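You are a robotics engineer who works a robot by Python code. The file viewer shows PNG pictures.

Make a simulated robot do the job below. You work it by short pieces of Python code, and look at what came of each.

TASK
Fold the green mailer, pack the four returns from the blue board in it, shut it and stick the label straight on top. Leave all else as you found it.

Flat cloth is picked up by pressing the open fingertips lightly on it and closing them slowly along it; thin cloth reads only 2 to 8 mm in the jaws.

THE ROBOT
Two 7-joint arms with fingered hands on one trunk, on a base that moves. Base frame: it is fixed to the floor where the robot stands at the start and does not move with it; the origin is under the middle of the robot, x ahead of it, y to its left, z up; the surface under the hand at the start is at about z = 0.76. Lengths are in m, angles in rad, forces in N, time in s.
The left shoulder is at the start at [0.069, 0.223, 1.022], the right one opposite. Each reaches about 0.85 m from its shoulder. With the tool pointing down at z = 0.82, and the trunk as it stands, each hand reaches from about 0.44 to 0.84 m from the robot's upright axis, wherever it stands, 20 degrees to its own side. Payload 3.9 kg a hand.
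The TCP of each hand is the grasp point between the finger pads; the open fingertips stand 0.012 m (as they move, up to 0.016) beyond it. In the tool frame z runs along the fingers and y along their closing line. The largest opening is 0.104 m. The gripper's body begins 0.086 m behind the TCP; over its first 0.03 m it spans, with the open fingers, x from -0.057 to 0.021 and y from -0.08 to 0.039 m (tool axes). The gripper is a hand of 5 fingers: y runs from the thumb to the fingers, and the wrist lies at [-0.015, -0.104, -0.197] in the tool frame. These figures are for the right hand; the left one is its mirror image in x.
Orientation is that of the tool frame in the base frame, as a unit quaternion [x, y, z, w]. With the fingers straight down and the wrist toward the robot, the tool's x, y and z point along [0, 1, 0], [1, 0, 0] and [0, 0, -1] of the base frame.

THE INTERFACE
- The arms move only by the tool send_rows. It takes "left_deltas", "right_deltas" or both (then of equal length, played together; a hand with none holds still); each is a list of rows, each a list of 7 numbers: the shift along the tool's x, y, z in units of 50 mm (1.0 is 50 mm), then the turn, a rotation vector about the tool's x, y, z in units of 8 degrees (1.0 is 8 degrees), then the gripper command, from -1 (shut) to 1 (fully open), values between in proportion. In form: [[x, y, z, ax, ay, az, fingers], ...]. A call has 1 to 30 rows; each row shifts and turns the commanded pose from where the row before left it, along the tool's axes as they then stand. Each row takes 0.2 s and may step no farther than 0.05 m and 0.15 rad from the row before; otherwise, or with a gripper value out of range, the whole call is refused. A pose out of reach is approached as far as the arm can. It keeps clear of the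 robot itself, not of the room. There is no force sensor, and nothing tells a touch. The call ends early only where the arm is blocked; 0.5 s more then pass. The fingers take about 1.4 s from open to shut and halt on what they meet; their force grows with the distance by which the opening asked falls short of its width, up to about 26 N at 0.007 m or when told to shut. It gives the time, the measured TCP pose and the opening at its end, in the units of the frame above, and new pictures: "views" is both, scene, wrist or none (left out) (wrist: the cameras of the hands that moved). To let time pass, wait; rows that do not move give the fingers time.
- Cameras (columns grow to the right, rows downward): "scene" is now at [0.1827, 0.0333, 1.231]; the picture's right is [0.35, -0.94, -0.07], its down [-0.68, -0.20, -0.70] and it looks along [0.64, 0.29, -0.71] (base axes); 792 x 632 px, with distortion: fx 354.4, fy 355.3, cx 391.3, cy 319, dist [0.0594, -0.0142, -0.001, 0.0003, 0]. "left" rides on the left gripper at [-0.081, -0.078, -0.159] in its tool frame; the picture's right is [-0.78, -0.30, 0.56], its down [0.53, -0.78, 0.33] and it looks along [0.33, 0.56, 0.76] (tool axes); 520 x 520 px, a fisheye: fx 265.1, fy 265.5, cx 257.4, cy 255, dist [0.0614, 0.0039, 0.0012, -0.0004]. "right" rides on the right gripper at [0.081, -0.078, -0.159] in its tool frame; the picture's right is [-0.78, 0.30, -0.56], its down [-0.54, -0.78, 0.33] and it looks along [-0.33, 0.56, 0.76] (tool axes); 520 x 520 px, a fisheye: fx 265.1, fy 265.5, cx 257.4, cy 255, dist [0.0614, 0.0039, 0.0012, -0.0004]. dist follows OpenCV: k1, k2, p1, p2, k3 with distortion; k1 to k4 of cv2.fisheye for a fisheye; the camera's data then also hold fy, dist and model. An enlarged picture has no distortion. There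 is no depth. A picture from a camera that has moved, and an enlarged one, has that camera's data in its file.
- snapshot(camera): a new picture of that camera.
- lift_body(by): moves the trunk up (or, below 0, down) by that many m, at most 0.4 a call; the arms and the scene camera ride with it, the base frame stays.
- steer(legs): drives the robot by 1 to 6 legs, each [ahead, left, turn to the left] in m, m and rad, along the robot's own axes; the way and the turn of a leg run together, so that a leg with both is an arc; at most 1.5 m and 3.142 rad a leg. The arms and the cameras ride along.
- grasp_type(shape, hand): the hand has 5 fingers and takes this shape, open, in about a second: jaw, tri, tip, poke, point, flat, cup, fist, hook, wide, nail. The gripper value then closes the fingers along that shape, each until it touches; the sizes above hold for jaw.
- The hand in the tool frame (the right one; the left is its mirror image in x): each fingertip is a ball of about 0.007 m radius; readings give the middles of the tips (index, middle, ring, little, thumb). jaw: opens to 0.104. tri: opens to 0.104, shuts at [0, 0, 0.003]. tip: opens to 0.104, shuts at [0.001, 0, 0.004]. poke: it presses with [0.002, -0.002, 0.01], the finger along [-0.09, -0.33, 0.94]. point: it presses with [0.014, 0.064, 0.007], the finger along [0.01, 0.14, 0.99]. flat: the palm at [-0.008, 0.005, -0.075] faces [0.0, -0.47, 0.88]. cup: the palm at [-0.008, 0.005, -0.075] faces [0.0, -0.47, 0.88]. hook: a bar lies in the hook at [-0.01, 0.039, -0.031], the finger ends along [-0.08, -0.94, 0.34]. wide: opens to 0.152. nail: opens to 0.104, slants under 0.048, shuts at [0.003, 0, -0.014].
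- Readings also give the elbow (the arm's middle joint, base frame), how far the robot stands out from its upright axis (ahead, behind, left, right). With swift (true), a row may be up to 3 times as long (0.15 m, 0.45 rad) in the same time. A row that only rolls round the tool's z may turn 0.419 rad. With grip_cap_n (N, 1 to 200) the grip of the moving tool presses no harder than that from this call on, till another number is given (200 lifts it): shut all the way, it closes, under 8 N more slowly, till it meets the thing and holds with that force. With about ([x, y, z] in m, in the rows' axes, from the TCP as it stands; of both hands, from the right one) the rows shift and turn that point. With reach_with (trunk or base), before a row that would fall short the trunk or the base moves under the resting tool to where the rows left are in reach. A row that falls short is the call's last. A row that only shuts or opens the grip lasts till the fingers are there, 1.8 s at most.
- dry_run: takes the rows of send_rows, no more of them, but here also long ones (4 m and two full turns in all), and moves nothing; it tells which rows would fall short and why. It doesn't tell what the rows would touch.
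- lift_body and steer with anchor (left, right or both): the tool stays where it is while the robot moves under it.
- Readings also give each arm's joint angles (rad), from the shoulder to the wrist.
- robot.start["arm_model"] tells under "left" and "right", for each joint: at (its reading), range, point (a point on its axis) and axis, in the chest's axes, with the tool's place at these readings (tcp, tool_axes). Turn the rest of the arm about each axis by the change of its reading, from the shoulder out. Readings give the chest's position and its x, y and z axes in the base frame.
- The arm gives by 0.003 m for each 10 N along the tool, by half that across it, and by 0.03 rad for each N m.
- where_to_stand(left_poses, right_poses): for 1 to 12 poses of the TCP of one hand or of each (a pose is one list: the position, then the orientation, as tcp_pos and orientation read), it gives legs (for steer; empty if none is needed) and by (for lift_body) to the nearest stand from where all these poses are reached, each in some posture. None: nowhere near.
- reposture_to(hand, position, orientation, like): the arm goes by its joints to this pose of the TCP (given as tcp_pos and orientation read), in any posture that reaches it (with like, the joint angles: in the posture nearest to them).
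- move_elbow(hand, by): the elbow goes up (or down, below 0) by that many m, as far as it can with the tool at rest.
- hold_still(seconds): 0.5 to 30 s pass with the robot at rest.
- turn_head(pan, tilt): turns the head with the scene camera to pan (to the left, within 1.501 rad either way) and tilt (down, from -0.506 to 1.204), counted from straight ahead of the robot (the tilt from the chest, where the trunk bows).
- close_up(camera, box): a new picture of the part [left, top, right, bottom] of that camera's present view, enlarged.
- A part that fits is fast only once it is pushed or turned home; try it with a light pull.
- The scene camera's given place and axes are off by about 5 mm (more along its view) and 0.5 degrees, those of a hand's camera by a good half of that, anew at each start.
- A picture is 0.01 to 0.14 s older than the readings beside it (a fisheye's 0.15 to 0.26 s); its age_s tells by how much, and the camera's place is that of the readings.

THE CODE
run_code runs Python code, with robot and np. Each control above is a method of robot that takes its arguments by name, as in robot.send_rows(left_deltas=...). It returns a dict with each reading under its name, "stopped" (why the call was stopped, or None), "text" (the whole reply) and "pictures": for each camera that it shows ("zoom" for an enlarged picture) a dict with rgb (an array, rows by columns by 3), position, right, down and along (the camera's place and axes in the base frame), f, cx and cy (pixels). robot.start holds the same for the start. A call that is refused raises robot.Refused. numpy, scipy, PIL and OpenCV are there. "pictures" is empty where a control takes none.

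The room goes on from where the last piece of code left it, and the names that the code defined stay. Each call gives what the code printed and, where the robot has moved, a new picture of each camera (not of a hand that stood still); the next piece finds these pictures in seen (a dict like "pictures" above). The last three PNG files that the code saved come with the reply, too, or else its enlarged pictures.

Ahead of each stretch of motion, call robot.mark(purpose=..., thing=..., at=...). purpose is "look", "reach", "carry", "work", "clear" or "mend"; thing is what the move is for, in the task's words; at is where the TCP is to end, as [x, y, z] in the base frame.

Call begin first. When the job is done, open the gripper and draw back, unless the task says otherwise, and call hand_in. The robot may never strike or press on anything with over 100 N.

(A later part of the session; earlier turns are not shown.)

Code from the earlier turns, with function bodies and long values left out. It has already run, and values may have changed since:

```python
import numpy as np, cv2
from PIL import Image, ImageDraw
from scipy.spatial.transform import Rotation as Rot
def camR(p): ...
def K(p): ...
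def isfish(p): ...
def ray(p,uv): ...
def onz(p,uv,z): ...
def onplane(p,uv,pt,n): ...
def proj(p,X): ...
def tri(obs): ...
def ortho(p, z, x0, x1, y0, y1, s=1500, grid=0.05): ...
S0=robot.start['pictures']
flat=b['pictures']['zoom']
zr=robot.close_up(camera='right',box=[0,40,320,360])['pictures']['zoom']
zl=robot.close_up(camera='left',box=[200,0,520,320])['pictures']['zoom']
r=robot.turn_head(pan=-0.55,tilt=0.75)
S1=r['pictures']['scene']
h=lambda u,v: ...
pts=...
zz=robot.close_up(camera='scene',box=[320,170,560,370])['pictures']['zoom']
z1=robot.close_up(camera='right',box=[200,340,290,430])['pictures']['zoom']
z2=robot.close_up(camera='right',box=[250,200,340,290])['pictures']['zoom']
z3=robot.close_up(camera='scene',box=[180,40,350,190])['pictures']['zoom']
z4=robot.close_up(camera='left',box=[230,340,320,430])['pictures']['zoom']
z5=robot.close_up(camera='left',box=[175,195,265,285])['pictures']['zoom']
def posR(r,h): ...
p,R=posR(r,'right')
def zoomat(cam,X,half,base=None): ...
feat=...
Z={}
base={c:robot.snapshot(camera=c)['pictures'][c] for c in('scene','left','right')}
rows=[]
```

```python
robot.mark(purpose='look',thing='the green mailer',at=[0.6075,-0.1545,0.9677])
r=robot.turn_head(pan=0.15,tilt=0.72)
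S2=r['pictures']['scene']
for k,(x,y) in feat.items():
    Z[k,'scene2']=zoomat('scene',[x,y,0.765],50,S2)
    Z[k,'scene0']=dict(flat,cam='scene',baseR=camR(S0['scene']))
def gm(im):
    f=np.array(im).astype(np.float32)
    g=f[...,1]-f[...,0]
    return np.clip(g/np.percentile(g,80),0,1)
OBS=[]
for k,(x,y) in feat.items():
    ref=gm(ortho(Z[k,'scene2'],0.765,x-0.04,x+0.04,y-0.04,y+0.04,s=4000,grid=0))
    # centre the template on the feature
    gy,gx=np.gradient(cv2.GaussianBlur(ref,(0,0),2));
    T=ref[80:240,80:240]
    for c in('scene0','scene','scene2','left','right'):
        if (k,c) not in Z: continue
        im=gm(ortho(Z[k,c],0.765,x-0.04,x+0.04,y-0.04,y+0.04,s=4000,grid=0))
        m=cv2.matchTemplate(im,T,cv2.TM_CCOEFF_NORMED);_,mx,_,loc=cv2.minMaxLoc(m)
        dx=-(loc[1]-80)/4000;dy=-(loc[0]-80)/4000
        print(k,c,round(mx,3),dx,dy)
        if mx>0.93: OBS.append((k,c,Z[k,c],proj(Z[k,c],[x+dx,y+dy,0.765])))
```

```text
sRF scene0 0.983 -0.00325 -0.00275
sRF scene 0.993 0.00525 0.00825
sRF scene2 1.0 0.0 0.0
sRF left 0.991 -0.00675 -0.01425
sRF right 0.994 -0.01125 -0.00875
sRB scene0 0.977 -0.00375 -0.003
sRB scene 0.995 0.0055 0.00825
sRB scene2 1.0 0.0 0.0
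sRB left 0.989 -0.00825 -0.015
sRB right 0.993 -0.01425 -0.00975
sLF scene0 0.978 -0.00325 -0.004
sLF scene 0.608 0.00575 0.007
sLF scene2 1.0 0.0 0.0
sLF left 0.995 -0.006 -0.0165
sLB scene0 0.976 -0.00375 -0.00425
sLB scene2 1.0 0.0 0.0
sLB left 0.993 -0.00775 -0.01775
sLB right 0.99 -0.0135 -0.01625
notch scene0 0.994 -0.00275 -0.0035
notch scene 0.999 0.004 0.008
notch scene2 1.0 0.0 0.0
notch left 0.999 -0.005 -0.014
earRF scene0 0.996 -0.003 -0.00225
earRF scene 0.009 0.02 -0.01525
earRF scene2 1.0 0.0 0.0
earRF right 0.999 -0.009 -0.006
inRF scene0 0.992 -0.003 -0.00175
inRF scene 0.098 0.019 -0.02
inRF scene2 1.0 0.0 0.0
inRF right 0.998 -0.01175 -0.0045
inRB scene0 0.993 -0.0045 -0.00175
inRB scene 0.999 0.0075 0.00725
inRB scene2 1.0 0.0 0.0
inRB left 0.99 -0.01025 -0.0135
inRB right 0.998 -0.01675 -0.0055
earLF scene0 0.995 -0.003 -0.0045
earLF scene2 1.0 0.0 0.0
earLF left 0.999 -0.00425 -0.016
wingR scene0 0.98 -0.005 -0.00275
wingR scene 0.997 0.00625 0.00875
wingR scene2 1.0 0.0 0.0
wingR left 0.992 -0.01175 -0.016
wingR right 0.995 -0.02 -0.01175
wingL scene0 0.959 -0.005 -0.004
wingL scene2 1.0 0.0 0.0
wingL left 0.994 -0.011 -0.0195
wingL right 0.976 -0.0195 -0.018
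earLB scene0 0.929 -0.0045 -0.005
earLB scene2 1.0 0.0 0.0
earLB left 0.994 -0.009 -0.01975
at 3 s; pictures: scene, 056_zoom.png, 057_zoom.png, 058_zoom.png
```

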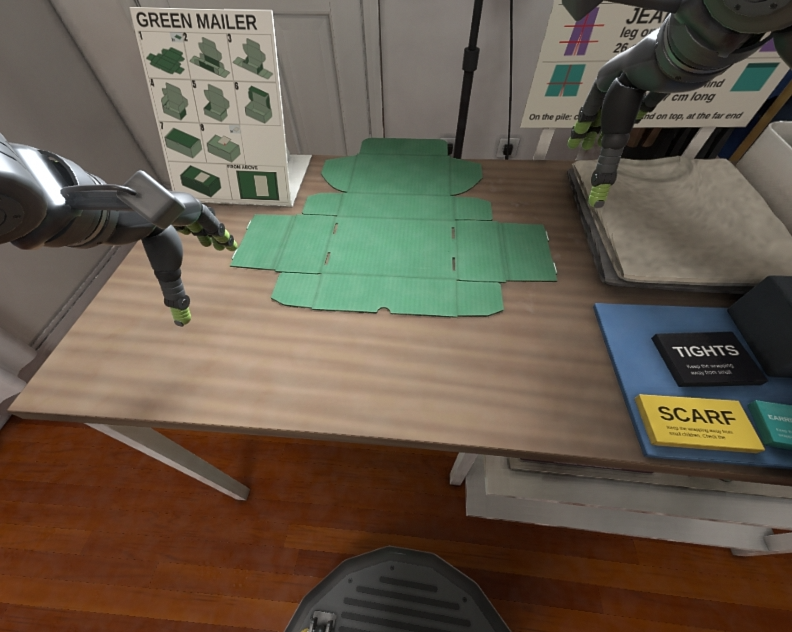

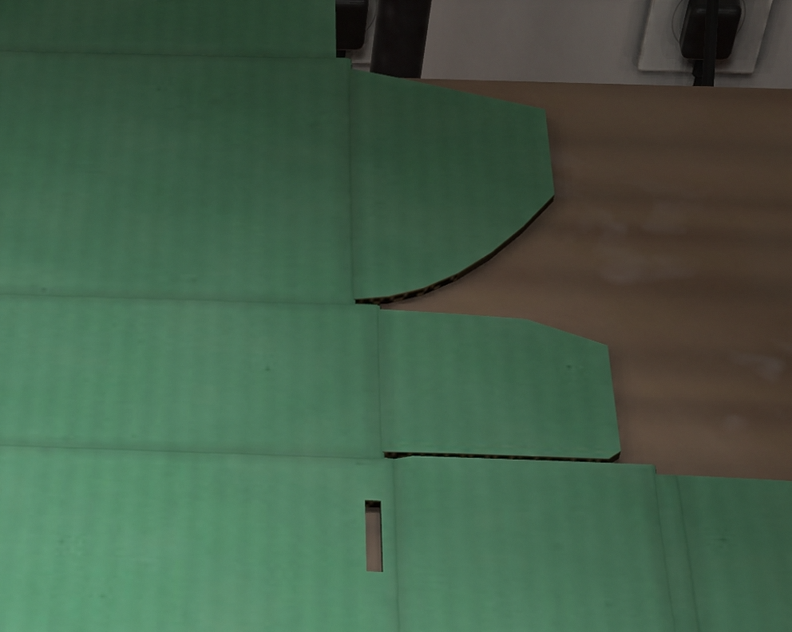

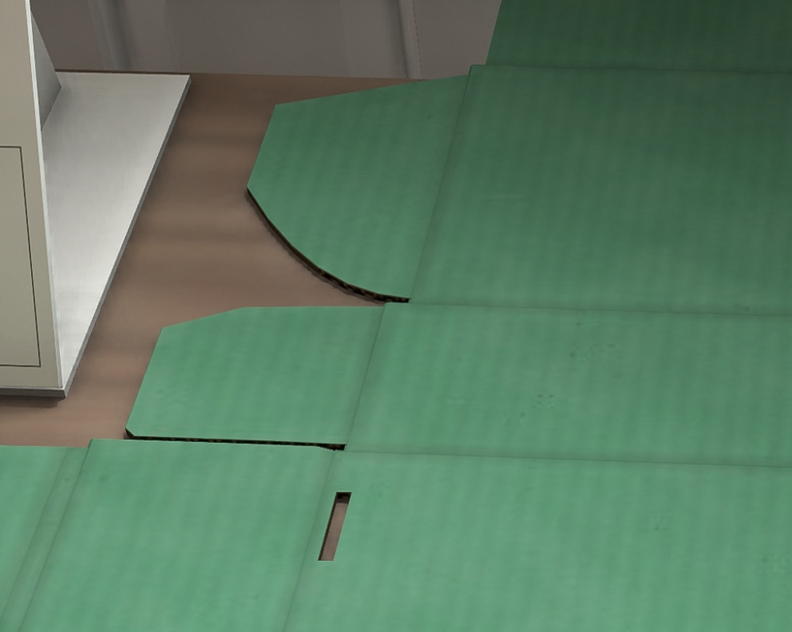

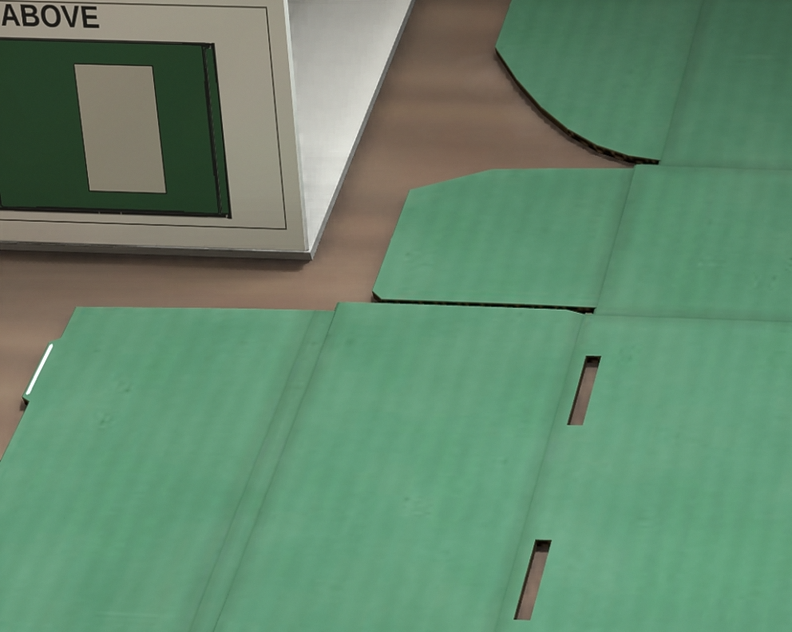

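```python
def tips(r,h):
    p,R=posR(r,h);return p+R.apply(r[h+'_fingertips'])
def mark_pts(p,X,rad=0.007,col=(255,0,0),im=None):
    im=im or Image.fromarray(p['rgb']);D=ImageDraw.Draw(im)
    for x in np.reshape(X,(-1,3)):
        u=proj(p,x);rr=np.linalg.norm(proj(p,x+rad*np.array(p['right']))-u)
        D.ellipse([u[0]-rr,u[1]-rr,u[0]+rr,u[1]+rr],outline=col)
    return im
H1=zoomat('scene',tips(r,'left')[4]+[0,0,0.02],45,S2)
H2=zoomat('scene',tips(r,'left')[0]+[0,0,0.02],45,S2)
H3=zoomat('scene',tips(r,'right')[4]+[0.03,0,0.0],55,S2)
H4=zoomat('scene',tips(r,'left')[4]+[0.03,0,0.09],120,S2)
Image.fromarray(np.vstack([np.hstack([np.array(mark_pts(H1,tips(r,'left'))),np.array(mark_pts(H2,tips(r,'left')))]),np.hstack([np.array(mark_pts(H3,tips(r,'right'))),H4['rgb']])])).save('h.png')
print(proj(H1,tips(r,'left')[4]),proj(H2,tips(r,'left')[:4]),proj(H3,tips(r,'right')))
ims=[np.array(mark_pts(z,tips(r,c))) for z,c in((z1,'right'),(z2,'right'),(z4,'left'),(z5,'left'))]
Image.fromarray(np.vstack([np.hstack(ims[:2]),np.hstack(ims[2:])])).save('h2.png')
for z,c in((z1,'right'),(z2,'right'),(z4,'left'),(z5,'left')): print(proj(z,tips(r,c)))
r2=r
```

```text
[454.0119 396.8067] [[432.4827 401.3734]
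 [344.8043 393.0338]
 [260.5593 368.5783]
 [140.8679 297.1529]] [[313.3232  91.1791]
 [388.1837 100.9526]
 [478.8887  82.7341]
 [587.4366   9.4048]
 [431.4976 409.4927]]
[[ 366.1159 -468.6791]
 [ 428.7437 -417.5529]
 [ 512.3394 -377.5122]
 [ 632.5807 -360.0802]
 [ 147.0648  210.4642]]
[[  90.7256  233.2381]
 [ 167.1597  295.6351]
 [ 269.184   344.5027]
 [ 415.9325  365.7776]
 [-176.6153 1062.0983]]
[[ 127.948  -458.8555]
 [  54.9128 -408.1469]
 [ -20.5529 -373.892 ]
 [-140.9503 -352.9103]
 [ 322.9445  210.2376]]
[[ 429.771   272.8386]
 [ 340.4868  334.8289]
 [ 248.2315  376.7048]
 [ 101.048   402.3546]
 [ 668.1504 1090.7919]]
at 3 s; pictures: h.png, h2.png
```

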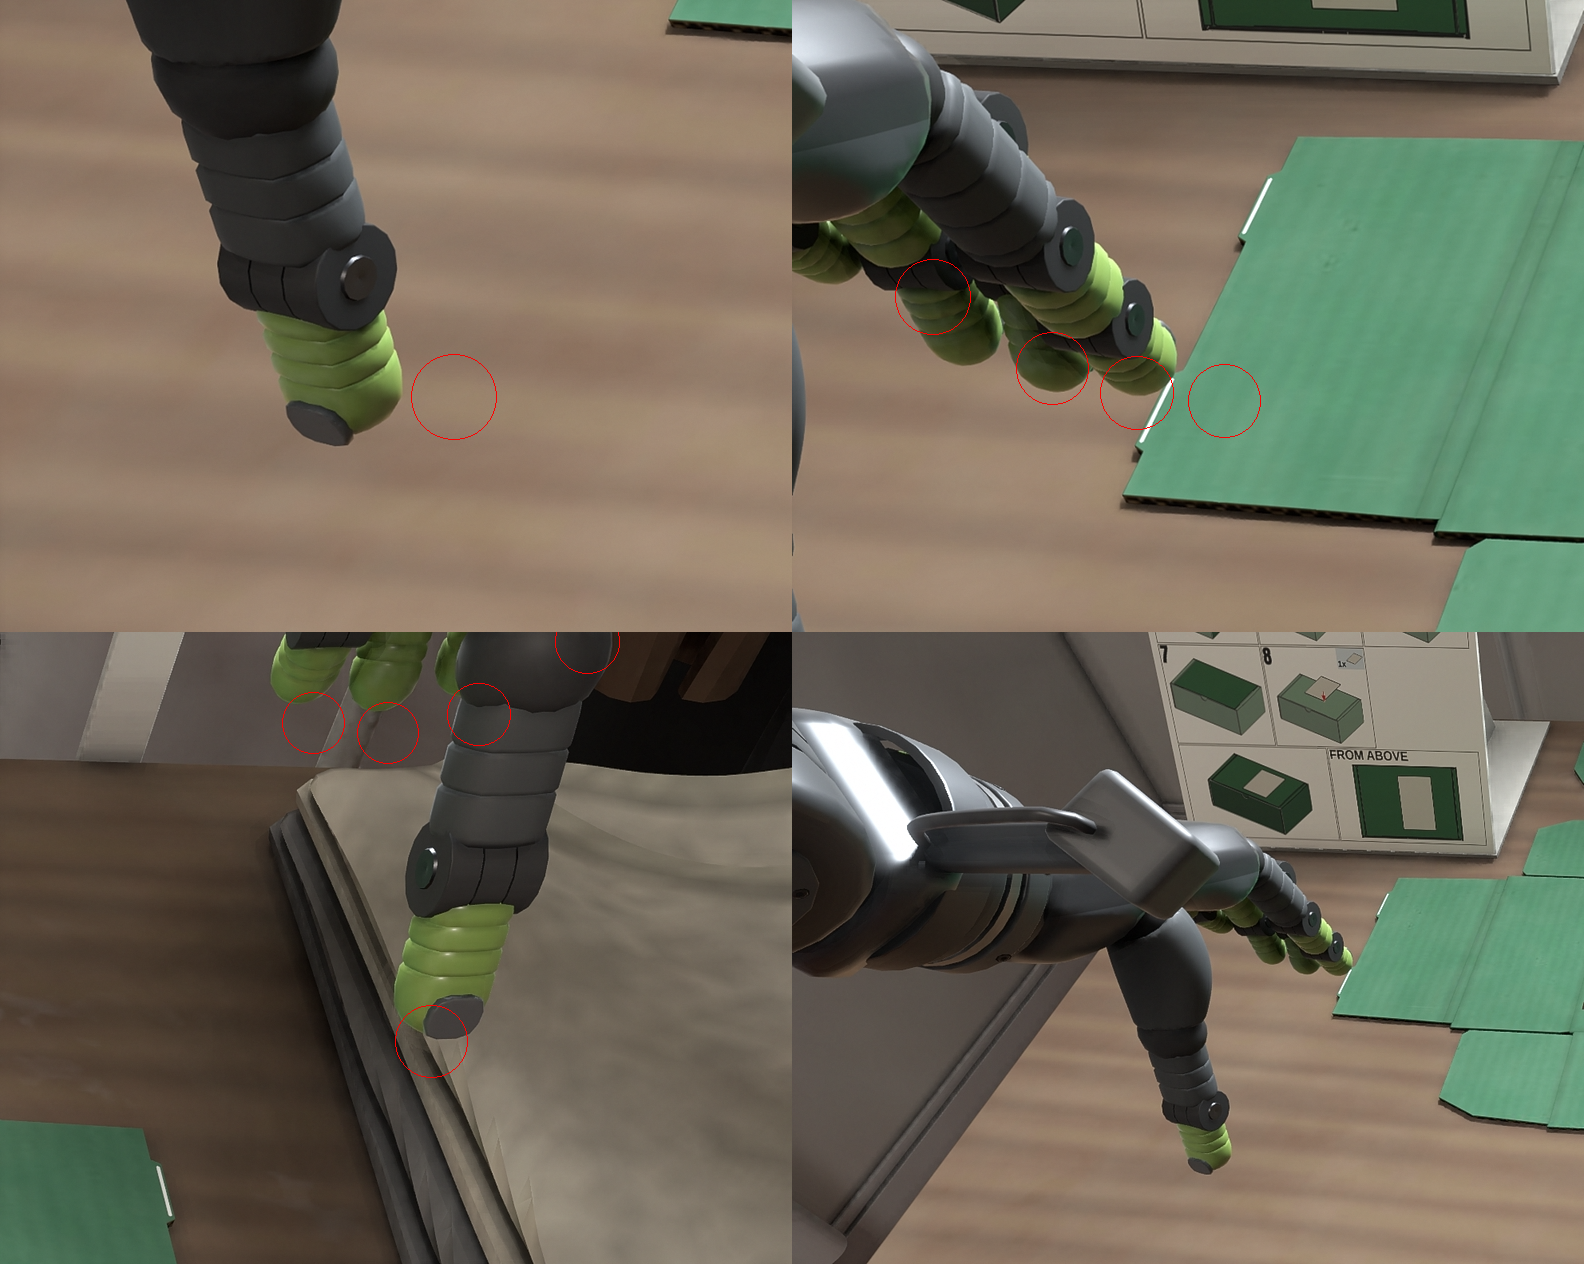

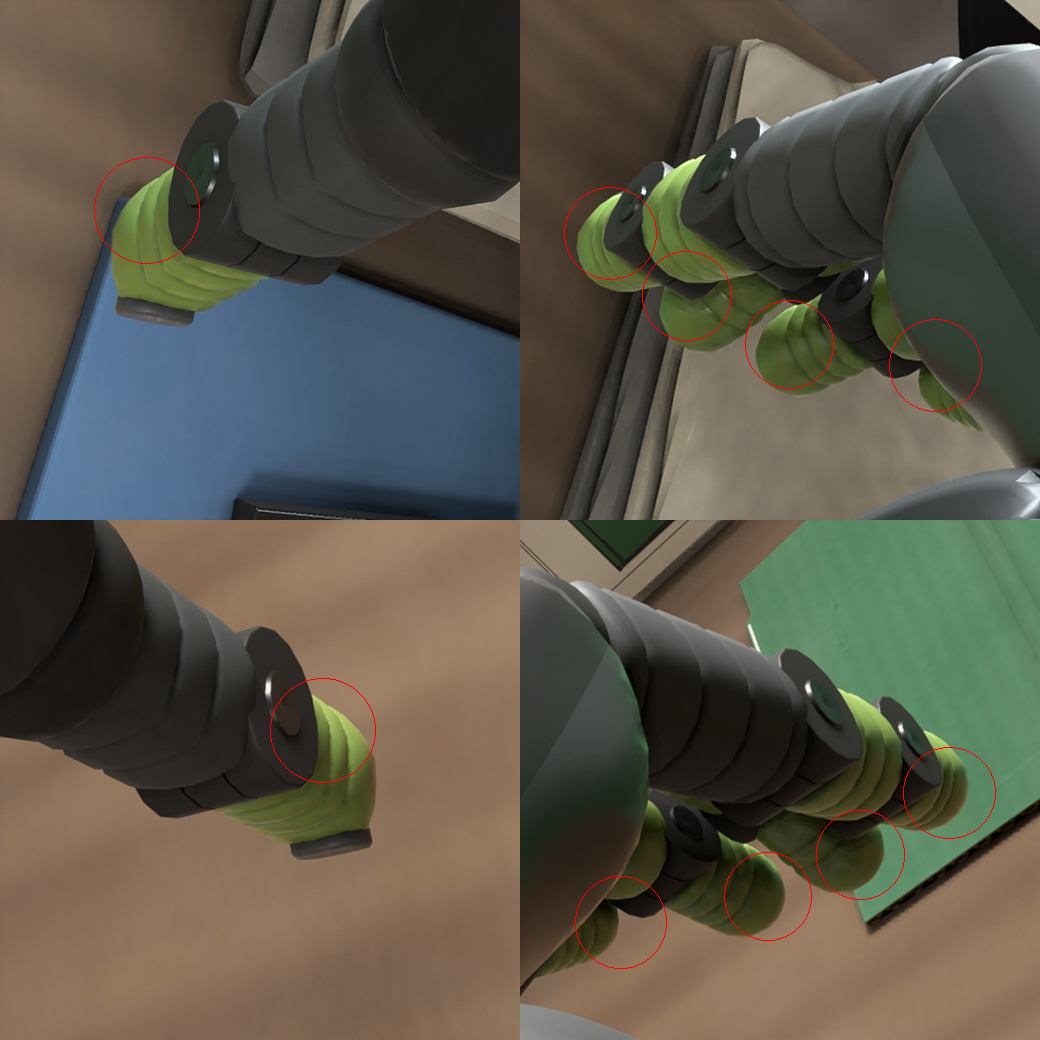

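```python
from scipy.optimize import least_squares
for z in (z1,z2): z['cam']='right';z['baseR']=camR(base['right'])
for z in (z4,z5): z['cam']='left';z['baseR']=camR(base['left'])
z3['cam']='scene';z3['baseR']=camR(base['scene'])
HO=[(H1,'scene2','left','thub',(358,278)),(H1,'scene2','left','tnail',(320,423)),(H2,'scene2','left','pip',(280,245)),(H2,'scene2','left','dip',(343,321)),(H2,'scene2','left','it',(348,358)),(H2,'scene2','left','rt',(173,330)),(H2,'scene2','left','mt',(263,355)),
(H3,'scene2','right','thub',(428,236)),(H3,'scene2','right','tnail',(454,385)),(H3,'scene2','right','it',(302,38)),(H3,'scene2','right','mt',(381,46)),
(z1,'right','right','thub',(202,174)),(z1,'right','right','tnail',(155,312)),(z2,'right','right','pip',(202,170)),(z2,'right','right','dip',(113,204)),(z2,'right','right','it',(100,248)),(z2,'right','right','mt',(182,308)),(z2,'right','right','rt',(278,352)),
(z4,'left','left','thub',(284,183)),(z4,'left','left','tnail',(332,324)),(z5,'left','left','pip',(304,183)),(z5,'left','left','dip',(393,219)),(z5,'left','left','it',(405,267)),(z5,'left','left','mt',(322,328)),(z5,'left','left','rt',(222,373)),
(z3,'scene','right','thub',(349,460)),(z3,'scene','right','tnail',(426,558)),(z3,'scene','right','it',(243,335))]
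def fix(p,e):
    B=p.get('baseR');B=camR(p) if B is None else B
    q=dict(p);Rw=Rot.from_rotvec(B.T@e[3:]).as_matrix()
    q['position']=np.array(p['position'])+B.T@e[:3]
    for k in('right','down','along'): q[k]=Rw@np.array(p[k])
    return q
hn={'thub':(0.01,-0.055,-0.025),'tnail':(0,-0.07,0.005),'pip':(0.015,0.05,-0.04),'dip':(0.012,0.06,-0.02),'it':(0.006,0.059,0.003),'mt':(-0.011,0.059,0.004),'rt':(-0.028,0.06,0)}
hk=list(hn);fk=list(feat);views=['scene0','scene','scene2','left','right'];cams=['scene','left','right']
def unpack(x):
    E=x[:18].reshape(3,6);V=x[18:48].reshape(5,6);zt=x[48];F=x[49:49+2*len(fk)].reshape(-1,2);Hh=x[49+2*len(fk):].reshape(-1,3)
    return E,V,zt,F,Hh
def res(x):
    E,V,zt,F,Hh=unpack(x);o=[]
    for k,c,p,u in OBS:
        q=fix(p,E[cams.index(p['cam'])]+V[views.index(c)])
        X=np.r_[F[fk.index(k)],zt]
        o+=list((proj(q,X)-u)/q['f']*np.linalg.norm(X-q['position'])/0.0004)
    for p,c,h,k,u in HO:
        q=fix(p,E[cams.index(p['cam'])]+V[views.index(c)])
        P,R=posR(r2,h);X=P+R.apply(Hh[hk.index(k)]*([-1,1,1] if h=='left' else 1))
        o+=list((proj(q,X)-u)/q['f']*np.linalg.norm(X-q['position'])/0.0009)
    o+=list(E[0]/[.004,.004,.006,.008,.008,.008])+list((E[1:]/[.002,.002,.003,.004,.004,.004]).ravel())
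    o+=list((V/[.0003,.0003,.0003,.0012,.0012,.0012]).ravel())+[(zt-0.763)/0.005]
    for k in('it','mt','rt'): o+=list((Hh[hk.index(k)]-hn[k])/0.002)
    return np.array(o)
x0=np.r_[np.zeros(48),0.765,np.ravel([feat[k] for k in fk]),np.ravel([hn[k] for k in hk])]
sol=least_squares(res,x0,x_scale=0.001)
E,V,zt,F,Hh=unpack(sol.x)
print(E,V,zt,dict(zip(hk,Hh)),sol.cost,len(sol.fun),sep='\n')
cov=np.linalg.inv(sol.jac.T@sol.jac);sd=np.sqrt(np.diag(cov));print(sd[:18].reshape(3,6),sd[48:51]);print(F-np.array([feat[k] for k in fk]))
print(sol.fun.round(1))
```

```text
[[ 0.0022 -0.0014  0.0138 -0.0095  0.0125  0.0042]
 [ 0.0015 -0.      0.0079  0.0011  0.0018 -0.001 ]
 [-0.0018 -0.003   0.0015 -0.0008  0.0022 -0.0023]]
[[-0.0001  0.     -0.0001 -0.0003 -0.0003  0.    ]
 [ 0.0001 -0.0001  0.0001  0.0004  0.0008  0.0004]
 [-0.      0.     -0.     -0.0002 -0.0002 -0.0003]
 [ 0.     -0.      0.0001  0.0001  0.0002 -0.0001]
 [-0.     -0.0001  0.     -0.0001  0.0002 -0.0002]]
0.7658472916347921
{'thub': array([ 0.0104, -0.0539, -0.0214]), 'tnail': array([-0.0006, -0.0671,  0.0001]), 'pip': array([ 0.0159,  0.0447, -0.0378]), 'dip': array([ 0.0144,  0.0526, -0.0143]), 'it': array([0.0067, 0.0585, 0.001 ]), 'mt': array([-0.0108,  0.0593,  0.0026]), 'rt': array([-0.0281,  0.0607, -0.0006])}
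22.037148831556326
206
[[0.0007 0.0011 0.001  0.0016 0.0014 0.0012]
 [0.0008 0.0008 0.0013 0.0016 0.0018 0.0015]
 [0.0009 0.0009 0.0013 0.0023 0.0023 0.0019]] [0.0016 0.0015 0.0004]
[[-0.0095 -0.0077]
 [-0.0131 -0.0088]
 [-0.0087 -0.0156]
 [-0.0125 -0.0171]
 [-0.0048 -0.01  ]
 [-0.0064 -0.0046]
 [-0.0092 -0.0027]
 [-0.0152 -0.0039]
 [-0.0042 -0.0172]
 [-0.0191 -0.01  ]
 [-0.0193 -0.019 ]
 [-0.0149 -0.0211]]
[ 0.2 -0.2  0.3 -0.5  0.1 -0.6 -0.1  0.6 -0.3  0.6 -0.3 -0.2 -0.5 -0.7  0.3 -0.6  0.4  0.2 -0.2  0.7 -0.1  0.1  0.  -0.4  0.1  0.1 -0.2 -0.1  0.4 -0.6  0.1
 -0.3 -0.3  0.1 -0.3 -0.   0.6  0.1  0.1 -0.1 -0.3  0.1  0.2 -0.2 -0.2  0.1 -0.   0.1  0.   0.6 -0.3  0.1  0.4 -0.4  0.1 -0.2 -0.5  0.7  0.1  0.4 -0.3 -0.3
  0.5  0.6 -0.2 -0.1 -0.1  0.   0.2 -0.2  0.5  0.   0.1  0.2  0.5  0.2  0.2 -0.5 -1.2 -1.4 -0.3  0.4 -0.8  0.5  0.   0.8  1.   0.   0.1  0.2 -0.2 -0.1 -0.
  0.3 -0.4  0.5 -0.   0.1  0.1 -0.1 -0.1  0.5 -0.2  0.2  0.1  0.3 -0.4 -0.3 -0.1 -0.2  0.1  0.1  0.2  0.3 -0.1 -0.2 -0.2 -0.5 -0.2  0.  -0.   0.   0.2 -0.6
  0.  -0.2  0.  -0.   0.   0.1  0.1 -0.  -0.2 -0.1  0.   0.1  0.  -0.7 -0.1 -0.3  0.2 -0.1  0.5 -0.2  0.1 -0.2  0.5  0.3  0.5 -0.3  2.3 -1.2  1.6  0.5  0.8
 -0.   2.6  0.3  0.5 -0.2 -0.9 -1.5  0.5 -0.2  0.6 -0.6 -0.3  0.1 -0.2 -0.3 -0.3  0.   0.4 -0.3  0.4  0.3  0.7  0.3 -0.1  0.2 -0.1 -0.2 -0.2 -0.2  0.1 -0.
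  0.3  0.1  0.1 -0.1 -0.1 -0.2  0.1 -0.1  0.2 -0.2  0.6  0.4 -0.3 -1.   0.1  0.1 -0.7 -0.   0.4 -0.3]
at 3 s; pictures: none, as the robot has not moved
```

```python
CE={c:E[i].copy() for i,c in enumerate(cams)}
def snap(c):
    p=robot.snapshot(camera=c)['pictures'][c];p['cam']=c;p['baseR']=camR(p);q=fix(p,CE[c]);q['raw']=p;return q
def zoom(c,X,half,b=None):
    b=b or snap(c)
    u=proj(b,X);H,W=b['rgb'].shape[:2];hw=half*W/H
    l=min(max(u[0]-hw,0),W-2*hw);t=min(max(u[1]-half,0),H-2*half)
    z=robot.close_up(camera=c,box=[int(l),int(t),int(l+2*hw),int(t+2*half)])['pictures']['zoom']
    z['cam']=c;z['baseR']=b['baseR'];q=fix(z,CE[c]);q['raw']=z;return q
ZT=0.7658
s=snap('scene')
za=zoom('scene',[0.67,-0.04,ZT],80,s);zb=zoom('scene',[0.67,0.22,ZT],80,s);zc=zoom('scene',[0.88,0.09,ZT],70,s)
ortho(za,ZT,0.50,0.86,-0.22,0.12,s=3500,grid=0.02).save('oa.png')
ortho(zb,ZT,0.50,0.86,0.06,0.40,s=3500,grid=0.02).save('ob.png')
ortho(zc,ZT,0.80,1.08,-0.10,0.30,s=3000,grid=0.02).save('oc.png')
```

```text
at 3 s; pictures: oa.png, ob.png, oc.png
```

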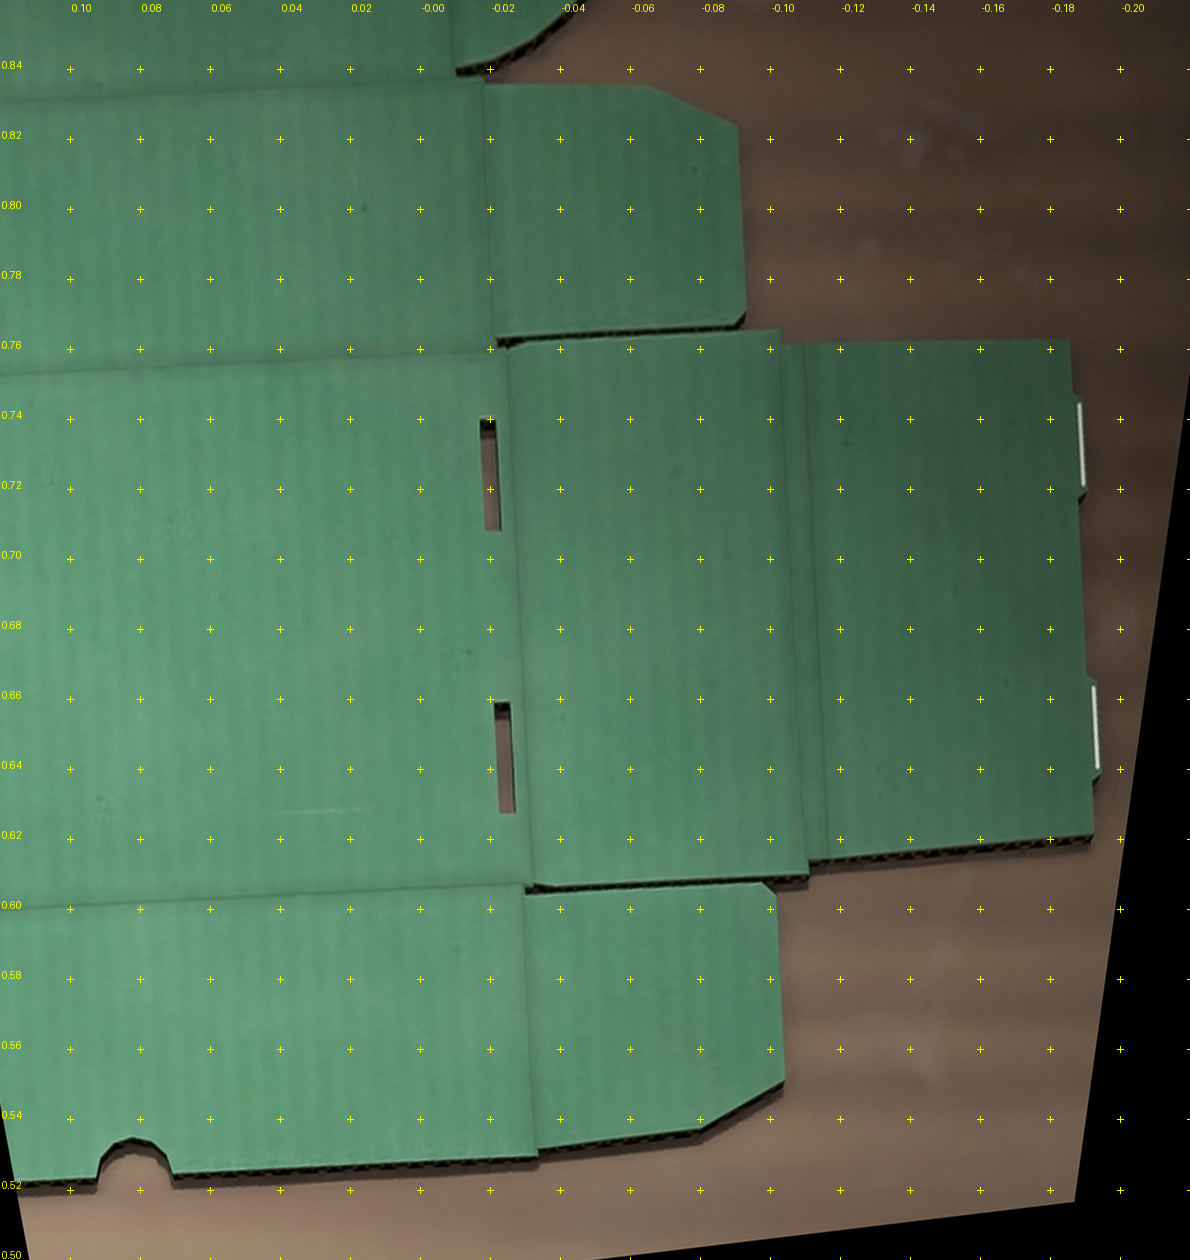

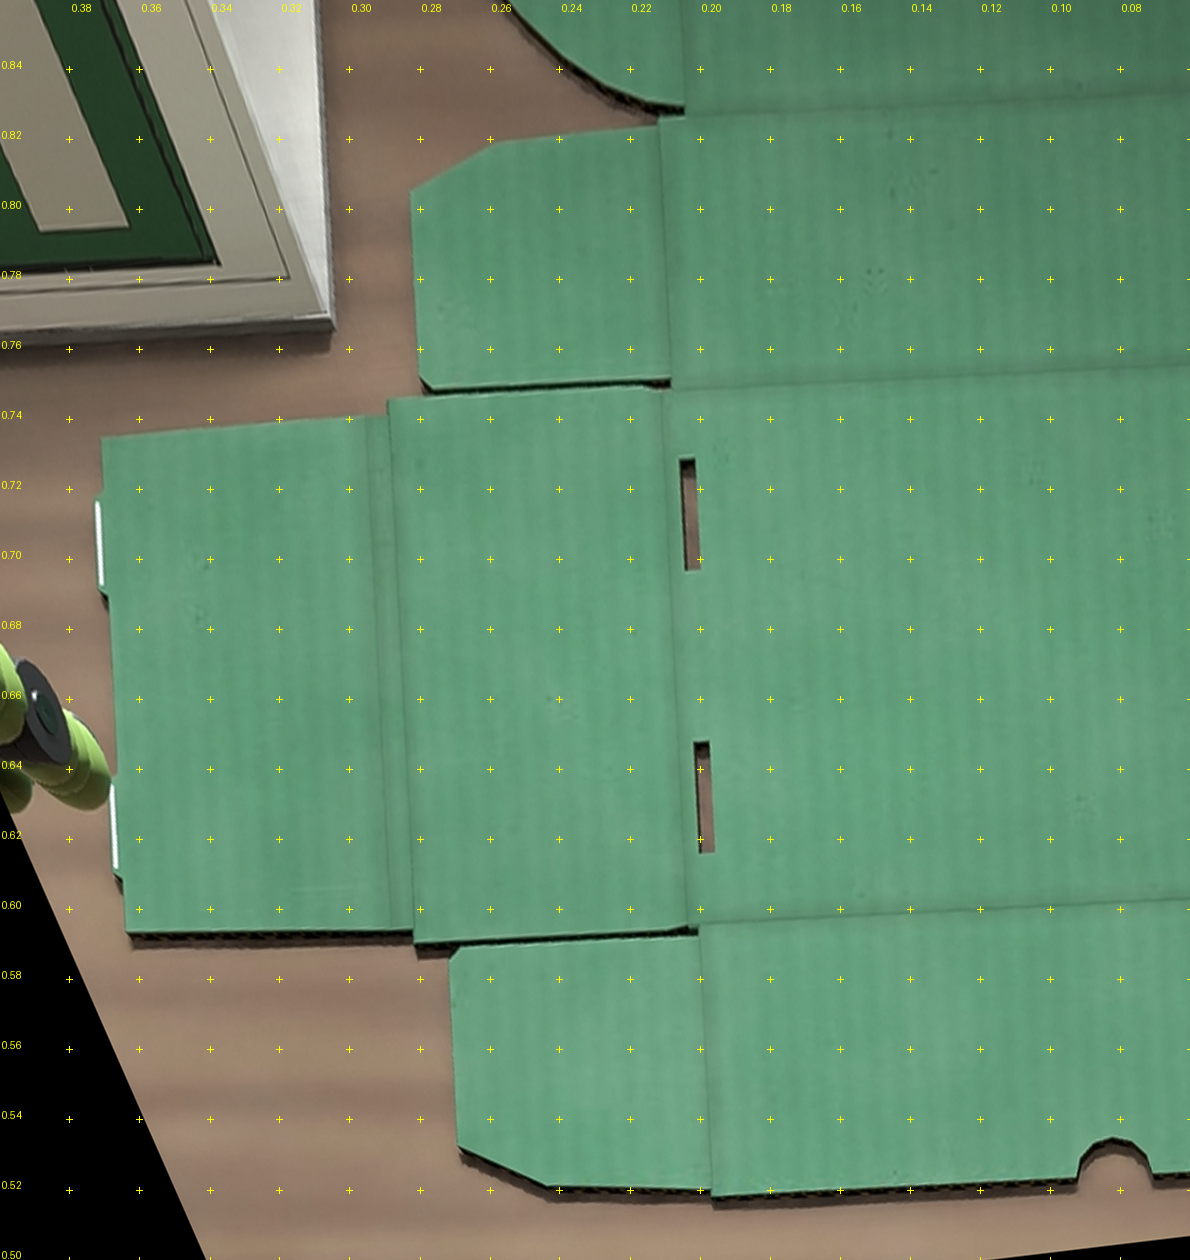

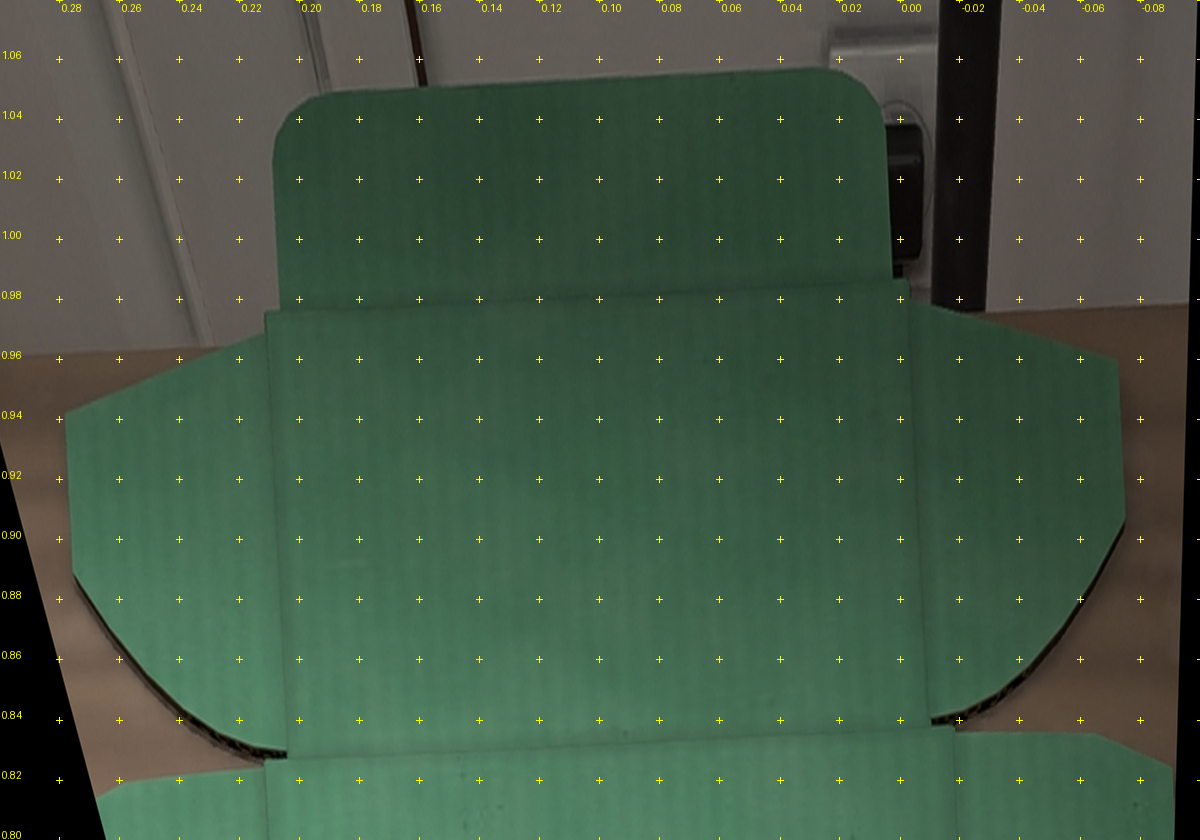

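```python
open('/workdir/lib2.py','w').write('''
from scipy.interpolate import PchipInterpolator
from scipy.spatial.transform import Slerp
from scipy.optimize import least_squares
d2r=np.pi/180
RD=Rot.from_matrix(np.array([[0,1,0],[1,0,0],[0,0,-1]],float).T)
def Rx(a): return Rot.from_rotvec([a*d2r,0,0])
def Ry(a): return Rot.from_rotvec([0,a*d2r,0])
def Rz(a): return Rot.from_rotvec([0,0,a*d2r])
def ori(yaw=0,pitch=0,roll=0):
    # yaw about world z; pitch>0: fingers point toward the tool's +y side; roll>0: wrist leans to the tool's -x side
    return Rz(yaw)*Rx(roll)*Ry(-pitch)*RD
def todeltas(start,poses):
    p,R=start[0],start[1];rows=[]
    for q,S,g in poses:
        rows.append([float(v) for v in np.r_[R.inv().apply(np.array(q)-p)/0.05,(R.inv()*S).as_rotvec()/(8*d2r),np.clip(g,-1,1)]])
        p,R=np.array(q),S
    return rows
def path(start,keys,v=0.04,w=0.13,n=None,ease=True,smooth=True):
    ks=[start]+list(keys)
    P=np.array([k[0] for k in ks],float);G=np.array([k[2] for k in ks],float)
    Rs=Rot.concatenate([k[1] for k in ks])
    vv=np.broadcast_to(v,len(keys))
    seg=np.array([max(np.linalg.norm(P[i+1]-P[i])/vv[i],(Rs[i].inv()*Rs[i+1]).magnitude()/w,abs(G[i+1]-G[i])/0.35,1e-3) for i in range(len(keys))])
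    t=np.r_[0,np.cumsum(seg)]
    fp=PchipInterpolator(t,P) if smooth and len(ks)>2 else (lambda s:np.array([np.interp(s,t,P[:,i]) for i in range(3)]).T)
    sl=Slerp(t,Rs)
    N=n or int(np.ceil(t[-1]+(1.0 if ease else 0)))
    while True:
        wt=np.ones(N)
        if ease and N>=3: wt[0]=wt[-1]=0.5
        s=np.clip(np.cumsum(wt)/wt.sum()*t[-1],0,t[-1])
        out=[(fp(x),sl(x),float(np.interp(x,t,G))) for x in s]
        rows=np.array(todeltas(start,out))
        if np.linalg.norm(rows[:,:3],axis=1).max()<=0.99 and np.linalg.norm(rows[:,3:6],axis=1).max()*8*d2r<=0.148: return out
        N+=1
def pad(p,n,front=False,start=None):
    if len(p)>=n: return p
    return ([start]*(n-len(p))+p) if front else (p+[p[-1]]*(n-len(p)))
def fk(h,q,chest):
    M=AM[h];T=np.eye(4);pts=[]
    for i in range(7):
        a=np.array(M['axis'][i]);a=a/np.linalg.norm(a);c=np.array(M['point'][i])
        pts.append(T[:3,:3]@c+T[:3,3])
        Ri=cv2.Rodrigues(a*(q[i]-M['at'][i]))[0];Ti=np.eye(4);Ti[:3,:3]=Ri;Ti[:3,3]=c-Ri@c;T=T@Ti
    cp,cR=chest
    p=cp+cR@(T[:3,:3]@np.array(M['tcp'])+T[:3,3]);R=cR@T[:3,:3]@np.array(M['tool_axes']).T
    return p,R,np.array([cp+cR@x for x in pts])
def chest_of(r): return np.array(r['chest position']),np.array(r['chest axes']).T
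def ik(h,p,R,q0,chest):
    rg=np.array(AM[h]['range']);Rm=R.as_matrix();q0=np.clip(q0,rg[:,0]+0.031,rg[:,1]-0.031)
    def f(q):
        pp,RR,_=fk(h,q,chest)
        return np.r_[(pp-p)*10,cv2.Rodrigues(Rm.T@RR)[0].ravel(),(q-q0)*0.01]
    s=least_squares(f,q0,bounds=(rg[:,0]+0.03,rg[:,1]-0.03),max_nfev=40)
    return s.x,np.linalg.norm(s.fun[:3])/10,np.linalg.norm(s.fun[3:6])
''')
exec(open('/workdir/lib2.py').read())
AM=robot.start['arm_model']
ST=dict(r2)
CMD={'left':(np.array([0.4505,0.279,0.897]),RD,1.0),'right':(np.array([0.6076,-0.1543,0.9677]),RD,1.0)}
LOG=[]
def report(hs=('left','right')):
    for h in hs:
        p,R=posR(ST,h);c=CMD[h]
        print(h,'pos',p,'err mm',((p-c[0])*1000).round(1),'rot err deg',((R*c[1].inv()).as_rotvec()/d2r).round(1),'w',ST[h+'_grip_width'],ST[h+'_shape'],'q',ST[h+'_joint angles'],'elbow',ST[h+'_elbow'])
def upd(r):
    ST.update({k:v for k,v in r.items() if k!='pictures'})
    if r.get('stopped'): print('STOPPED:',r['stopped'])
    return r
def play(left=None,right=None,quiet=False,**kw):
    n=max(len(left or []),len(right or []));ps={h:pad(p,n) for h,p in(('left',left),('right',right)) if p}
    nb=int(np.ceil(n/30));sz=int(np.ceil(n/nb))
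    for i in range(0,n,sz):
        a={h+'_deltas':todeltas(CMD[h],p[i:i+sz]) for h,p in ps.items()}
        r=upd(robot.send_rows(**a,**kw));LOG.append(r)
        extra=[l for l in r['text'].split('\n') if l.split(':')[0] not in r]
        if extra: print(extra)
        for h,p in ps.items(): CMD[h]=p[i:i+sz][-1]
        if r.get('stopped'):
            for h in ps: CMD[h]=(*posR(r,h),CMD[h][2])
            report(ps.keys());raise RuntimeError('stopped')
    if not quiet: report(ps.keys())
    return r
def dry(left=None,right=None):
    a={}
    n=max(len(left or []),len(right or []));k=int(np.ceil(n/30))
    for h,p in(('left',left),('right',right)):
        if p:
            p=pad(p,n);a[h+'_deltas']=todeltas(CMD[h],p[(n-1)%k::k])
    t=robot.dry_run(**a)['text'];print(t);return t
def iktrack(h,poses,q=None,every=3,show=True):
    q=np.array(ST[h+'_joint angles']) if q is None else q;ch=chest_of(ST);out=[]
    for i,(p,R,g) in enumerate(poses):
        q,e,er=ik(h,np.array(p),R,q,ch);out.append(q)
        if show and (i%every==0 or i==len(poses)-1 or e>0.002): print(i,np.round(p,3),q.round(2),'err %.3f %.3f'%(e,er),'elb',fk(h,q,ch)[2][3].round(2))
    return out
print(ori(0,20,0).apply([0,0,1]),ori(0,0,20).apply([0,0,1]))
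for name,p,R in [('front',(0.44,0.04,0.775),ori(0,15)),('front',(0.41,0.04,0.775),ori(0,15)),('wingfar',(0.86,-0.03,0.775),ori(0,-15)),('wingfar',(0.82,-0.03,0.775),ori(0,-15)),('side',(0.56,-0.16,0.775),ori(-90,-15)),('side',(0.56,0.05,0.95),ori(-90,-15))]:
    ps=path(CMD['right'],[(np.array(p),R,0)]);print(name);iktrack('right',ps,every=99);dry(right=ps)
```

```text
[ 0.342   0.     -0.9397] [ 0.      0.342  -0.9397]
front
0 [ 0.598 -0.144  0.957] [ 1.7   0.58 -1.05  1.7  -2.16  1.69 -2.23] err 0.000 0.000 elb [ 0.35 -0.39  1.01]
9 [0.44  0.04  0.775] [ 1.4   0.19 -1.56  2.13 -2.83  1.92 -1.47] err 0.000 0.000 elb [ 0.37 -0.26  0.9 ]
every row is in reach
right fingertips at the last pose, as now bent (base frame): [[0.495, 0.045, 0.788], [0.496, 0.028, 0.788], [0.495, 0.011, 0.792], [0.488, -0.004, 0.809], [0.382, 0.039, 0.759]]
front
0 [ 0.597 -0.144  0.957] [ 1.7   0.59 -1.05  1.7  -2.15  1.7  -2.22] err 0.000 0.000 elb [ 0.35 -0.39  1.01]
9 [0.41  0.04  0.775] [ 1.5   0.16 -1.67  2.2  -2.74  1.98 -1.3 ] err 0.000 0.000 elb [ 0.38 -0.25  0.93]
every row is in reach
right fingertips at the last pose, as now bent (base frame): [[0.465, 0.045, 0.788], [0.466, 0.028, 0.788], [0.465, 0.011, 0.791], [0.458, -0.004, 0.809], [0.351, 0.039, 0.759]]
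wingfar
0 [ 0.622 -0.147  0.957] [ 1.72  0.55 -1.05  1.57 -2.15  1.66 -2.3 ] err 0.000 0.000 elb [ 0.36 -0.38  1.02]
6 [ 0.79  -0.065  0.829] [ 1.76 -0.16 -1.17  0.13 -2.12  1.01 -2.82] err 0.008 0.157 elb [ 0.39 -0.15  1.03]
7 [ 0.818 -0.051  0.807] [ 1.71 -0.16 -1.2   0.13 -2.13  0.85 -2.77] err 0.016 0.300 elb [ 0.39 -0.15  1.01]
8 [ 0.846 -0.037  0.786] [ 1.66 -0.17 -1.25  0.13 -2.15  0.68 -2.71] err 0.028 0.445 elb [ 0.39 -0.15  0.99]
9 [ 0.86  -0.03   0.775] [ 1.63 -0.17 -1.28  0.13 -2.15  0.6  -2.67] err 0.036 0.517 elb [ 0.38 -0.15  0.98]
right hand would fall short: row 7, 8, 9, 10 (row 7: the arm is stretched; short by 0.037 m and 0.035 rad; no clear posture reaches the last pose from here; it does with the base 0.2 m ahead and 0.0 to the left; with reach_with the robot looks for a place from which the rows are in reach)
right fingertips at the last pose, as now bent (base frame): [[0.913, -0.025, 0.758], [0.914, -0.042, 0.757], [0.915, -0.059, 0.761], [0.918, -0.074, 0.78], [0.8, -0.031, 0.79]]
wingfar
0 [ 0.621 -0.147  0.956] [ 1.72  0.55 -1.05  1.57 -2.15  1.66 -2.3 ] err 0.000 0.000 elb [ 0.36 -0.38  1.01]
6 [ 0.78  -0.053  0.811] [ 1.74 -0.17 -1.14  0.13 -2.16  1.03 -2.8 ] err 0.007 0.147 elb [ 0.39 -0.15  1.02]
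7 [ 0.807 -0.038  0.787] [ 1.68 -0.18 -1.17  0.13 -2.17  0.86 -2.76] err 0.016 0.292 elb [ 0.39 -0.14  1.  ]
8 [ 0.82  -0.03   0.775] [ 1.66 -0.19 -1.19  0.13 -2.18  0.78 -2.73] err 0.021 0.366 elb [ 0.38 -0.14  0.99]
right hand would fall short: row 7, 8, 9 (row 7: the arm is stretched; short by 0.039 m and 0.035 rad; no clear posture reaches the last pose from here; it does with the base 0.1 m ahead and 0.0 to the left and the trunk moved by -0.15; with reach_with the robot looks for a place from which the rows are in reach)
right fingertips at the last pose, as now bent (base frame): [[0.873, -0.025, 0.758], [0.874, -0.042, 0.757], [0.875, -0.059, 0.761], [0.878, -0.074, 0.78], [0.76, -0.031, 0.79]]
side
0 [ 0.606 -0.155  0.96 ] [ 1.72  0.58 -1.05  1.64 -2.15  1.71 -2.22] err 0.000 0.000 elb [ 0.35 -0.39  1.02]
13 [ 0.56  -0.16   0.775] [ 1.59  0.47 -1.38  1.49 -1.97  1.98 -0.63] err 0.000 0.000 elb [ 0.36 -0.35  0.97]
every row is in reach
right fingertips at the last pose, as now bent (base frame): [[0.564, -0.216, 0.758], [0.547, -0.217, 0.757], [0.53, -0.218, 0.761], [0.515, -0.221, 0.78], [0.558, -0.103, 0.79]]
side
0 [ 0.606 -0.146  0.967] [ 1.74  0.56 -1.05  1.63 -2.15  1.73 -2.21] err 0.000 0.000 elb [ 0.36 -0.38  1.02]
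13 [0.56 0.05 0.95] [ 2.14 -0.18 -1.72  0.83 -1.38  1.98 -0.63] err 0.000 0.000 elb [ 0.37 -0.14  1.13]
every row is in reach
right fingertips at the last pose, as now bent (base frame): [[0.564, -0.006, 0.934], [0.547, -0.007, 0.932], [0.53, -0.008, 0.936], [0.515, -0.011, 0.955], [0.558, 0.107, 0.965]]
at 3 s; pictures: scene
```

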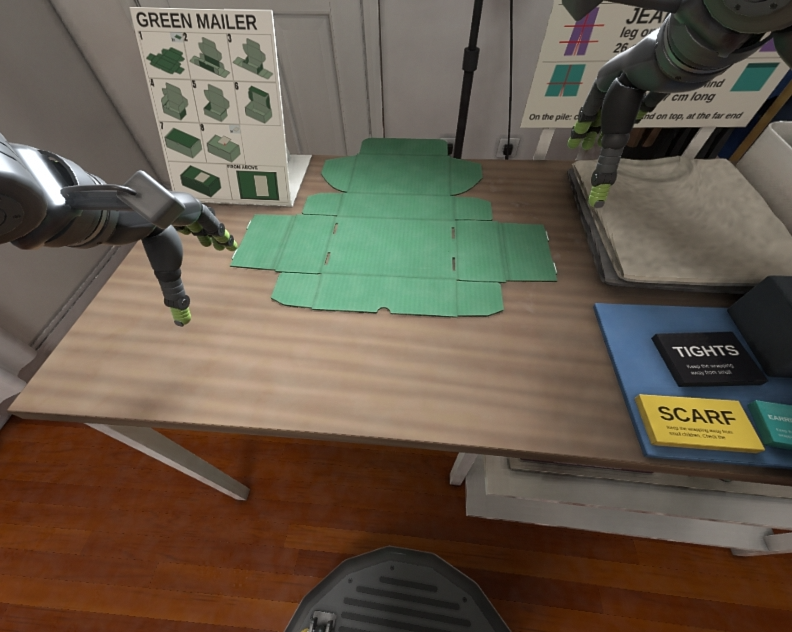

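```python
BOX={'c':np.array([0.678,0.0894,ZT]),'yaw':0.050/d2r}
def B(x,y,z=0): return BOX['c']+Rz(BOX['yaw']).apply([x,y,z])
def BO(yaw=0,pitch=0,roll=0): return Rz(BOX['yaw'])*ori(yaw,pitch,roll)
def toB(p): return Rz(-BOX['yaw']).apply(np.array(p)-BOX['c'])
robot.mark(purpose='reach',thing='front wall of the green mailer',at=list(B(-0.15,-0.04,0.05)))
r=upd(robot.grasp_type(shape='nail',hand='right'))
print(r['right_fingertips'],r['right_grip_width'])
robot.mark(purpose='reach',thing='the green mailer',at=list(B(-0.15,-0.04,0.05)))
L=path(CMD['left'],[(B(-0.01,0.238,0.06),BO(),0.5),(B(0,0.238,0.016),BO(),0.5)],v=[0.04,0.02])
Rr=path(CMD['right'],[(B(-0.15,-0.04,0.05),BO(0,10),-0.3)],n=len(L))
dry(L,Rr)
play(L,Rr)
print(ST['right_fingertips'],ST['left_fingertips'])
s=snap('scene');p=np.array(ST['right_tcp_pos'])
a=zoom('scene',p+[0,0,0.02],70,s);b_=zoom('left',p+[0,0,0.02],70);c_=zoom('right',p+[0,0,0.0],70)
mark_pts(a,tips(ST,'right')).save('a.png');mark_pts(b_,tips(ST,'right')).resize((900,900)).save('b.png');mark_pts(c_,tips(ST,'right')).resize((900,900)).save('c.png')
```

```text
[[-0.0006, 0.0585, 0.0024], [-0.0092, -0.003, -0.0428], [-0.0251, -0.0062, -0.0515], [-0.037, -0.0089, -0.0559], [0.0011, -0.0594, 0.0031]] 0.0976
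every row is in reach
left fingertips at the last pose, as now bent (base frame): [[0.723, 0.323, 0.78], [0.723, 0.34, 0.779], [0.724, 0.357, 0.783], [0.72, 0.371, 0.802], [0.606, 0.323, 0.781]]
right fingertips at the last pose, as now bent (base frame): [[0.585, 0.044, 0.825], [0.516, 0.031, 0.863], [0.512, 0.015, 0.869], [0.51, 0.004, 0.876], [0.469, 0.038, 0.805]]
left pos [0.6652 0.3269 0.7835] err mm [-0.9 -0.2  1.7] rot err deg [ 0.  -0.2 -0.1] w 0.0793 jaw q [1.152, 0.71, -0.635, 1.429, 0.738, -1.342, 0.419] elbow [0.2848, 0.4256, 0.8854]
right pos [0.5292 0.0411 0.8164] err mm [-1.  -0.9  0.6] rot err deg [ 0.1  0.3 -0. ] w 0.0363 nail q [1.585, 0.246, -1.457, 1.888, -2.552, 1.651, -1.658] elbow [0.3865, -0.2846, 0.9588]
[[0.0018, 0.0242, -0.0137], [-0.0091, -0.0037, -0.0476], [-0.0247, -0.0073, -0.0554], [-0.0364, -0.0083, -0.0623], [0.0004, -0.025, -0.0147]] [[-0.0067, 0.0463, 0.0045], [0.0114, 0.046, 0.0038], [0.0271, 0.0462, 0.0003], [0.0416, 0.044, -0.0128], [-0.0006, -0.047, 0.0034]]
at 8 s; pictures: scene, right, left, a.png, b.png, c.png
```

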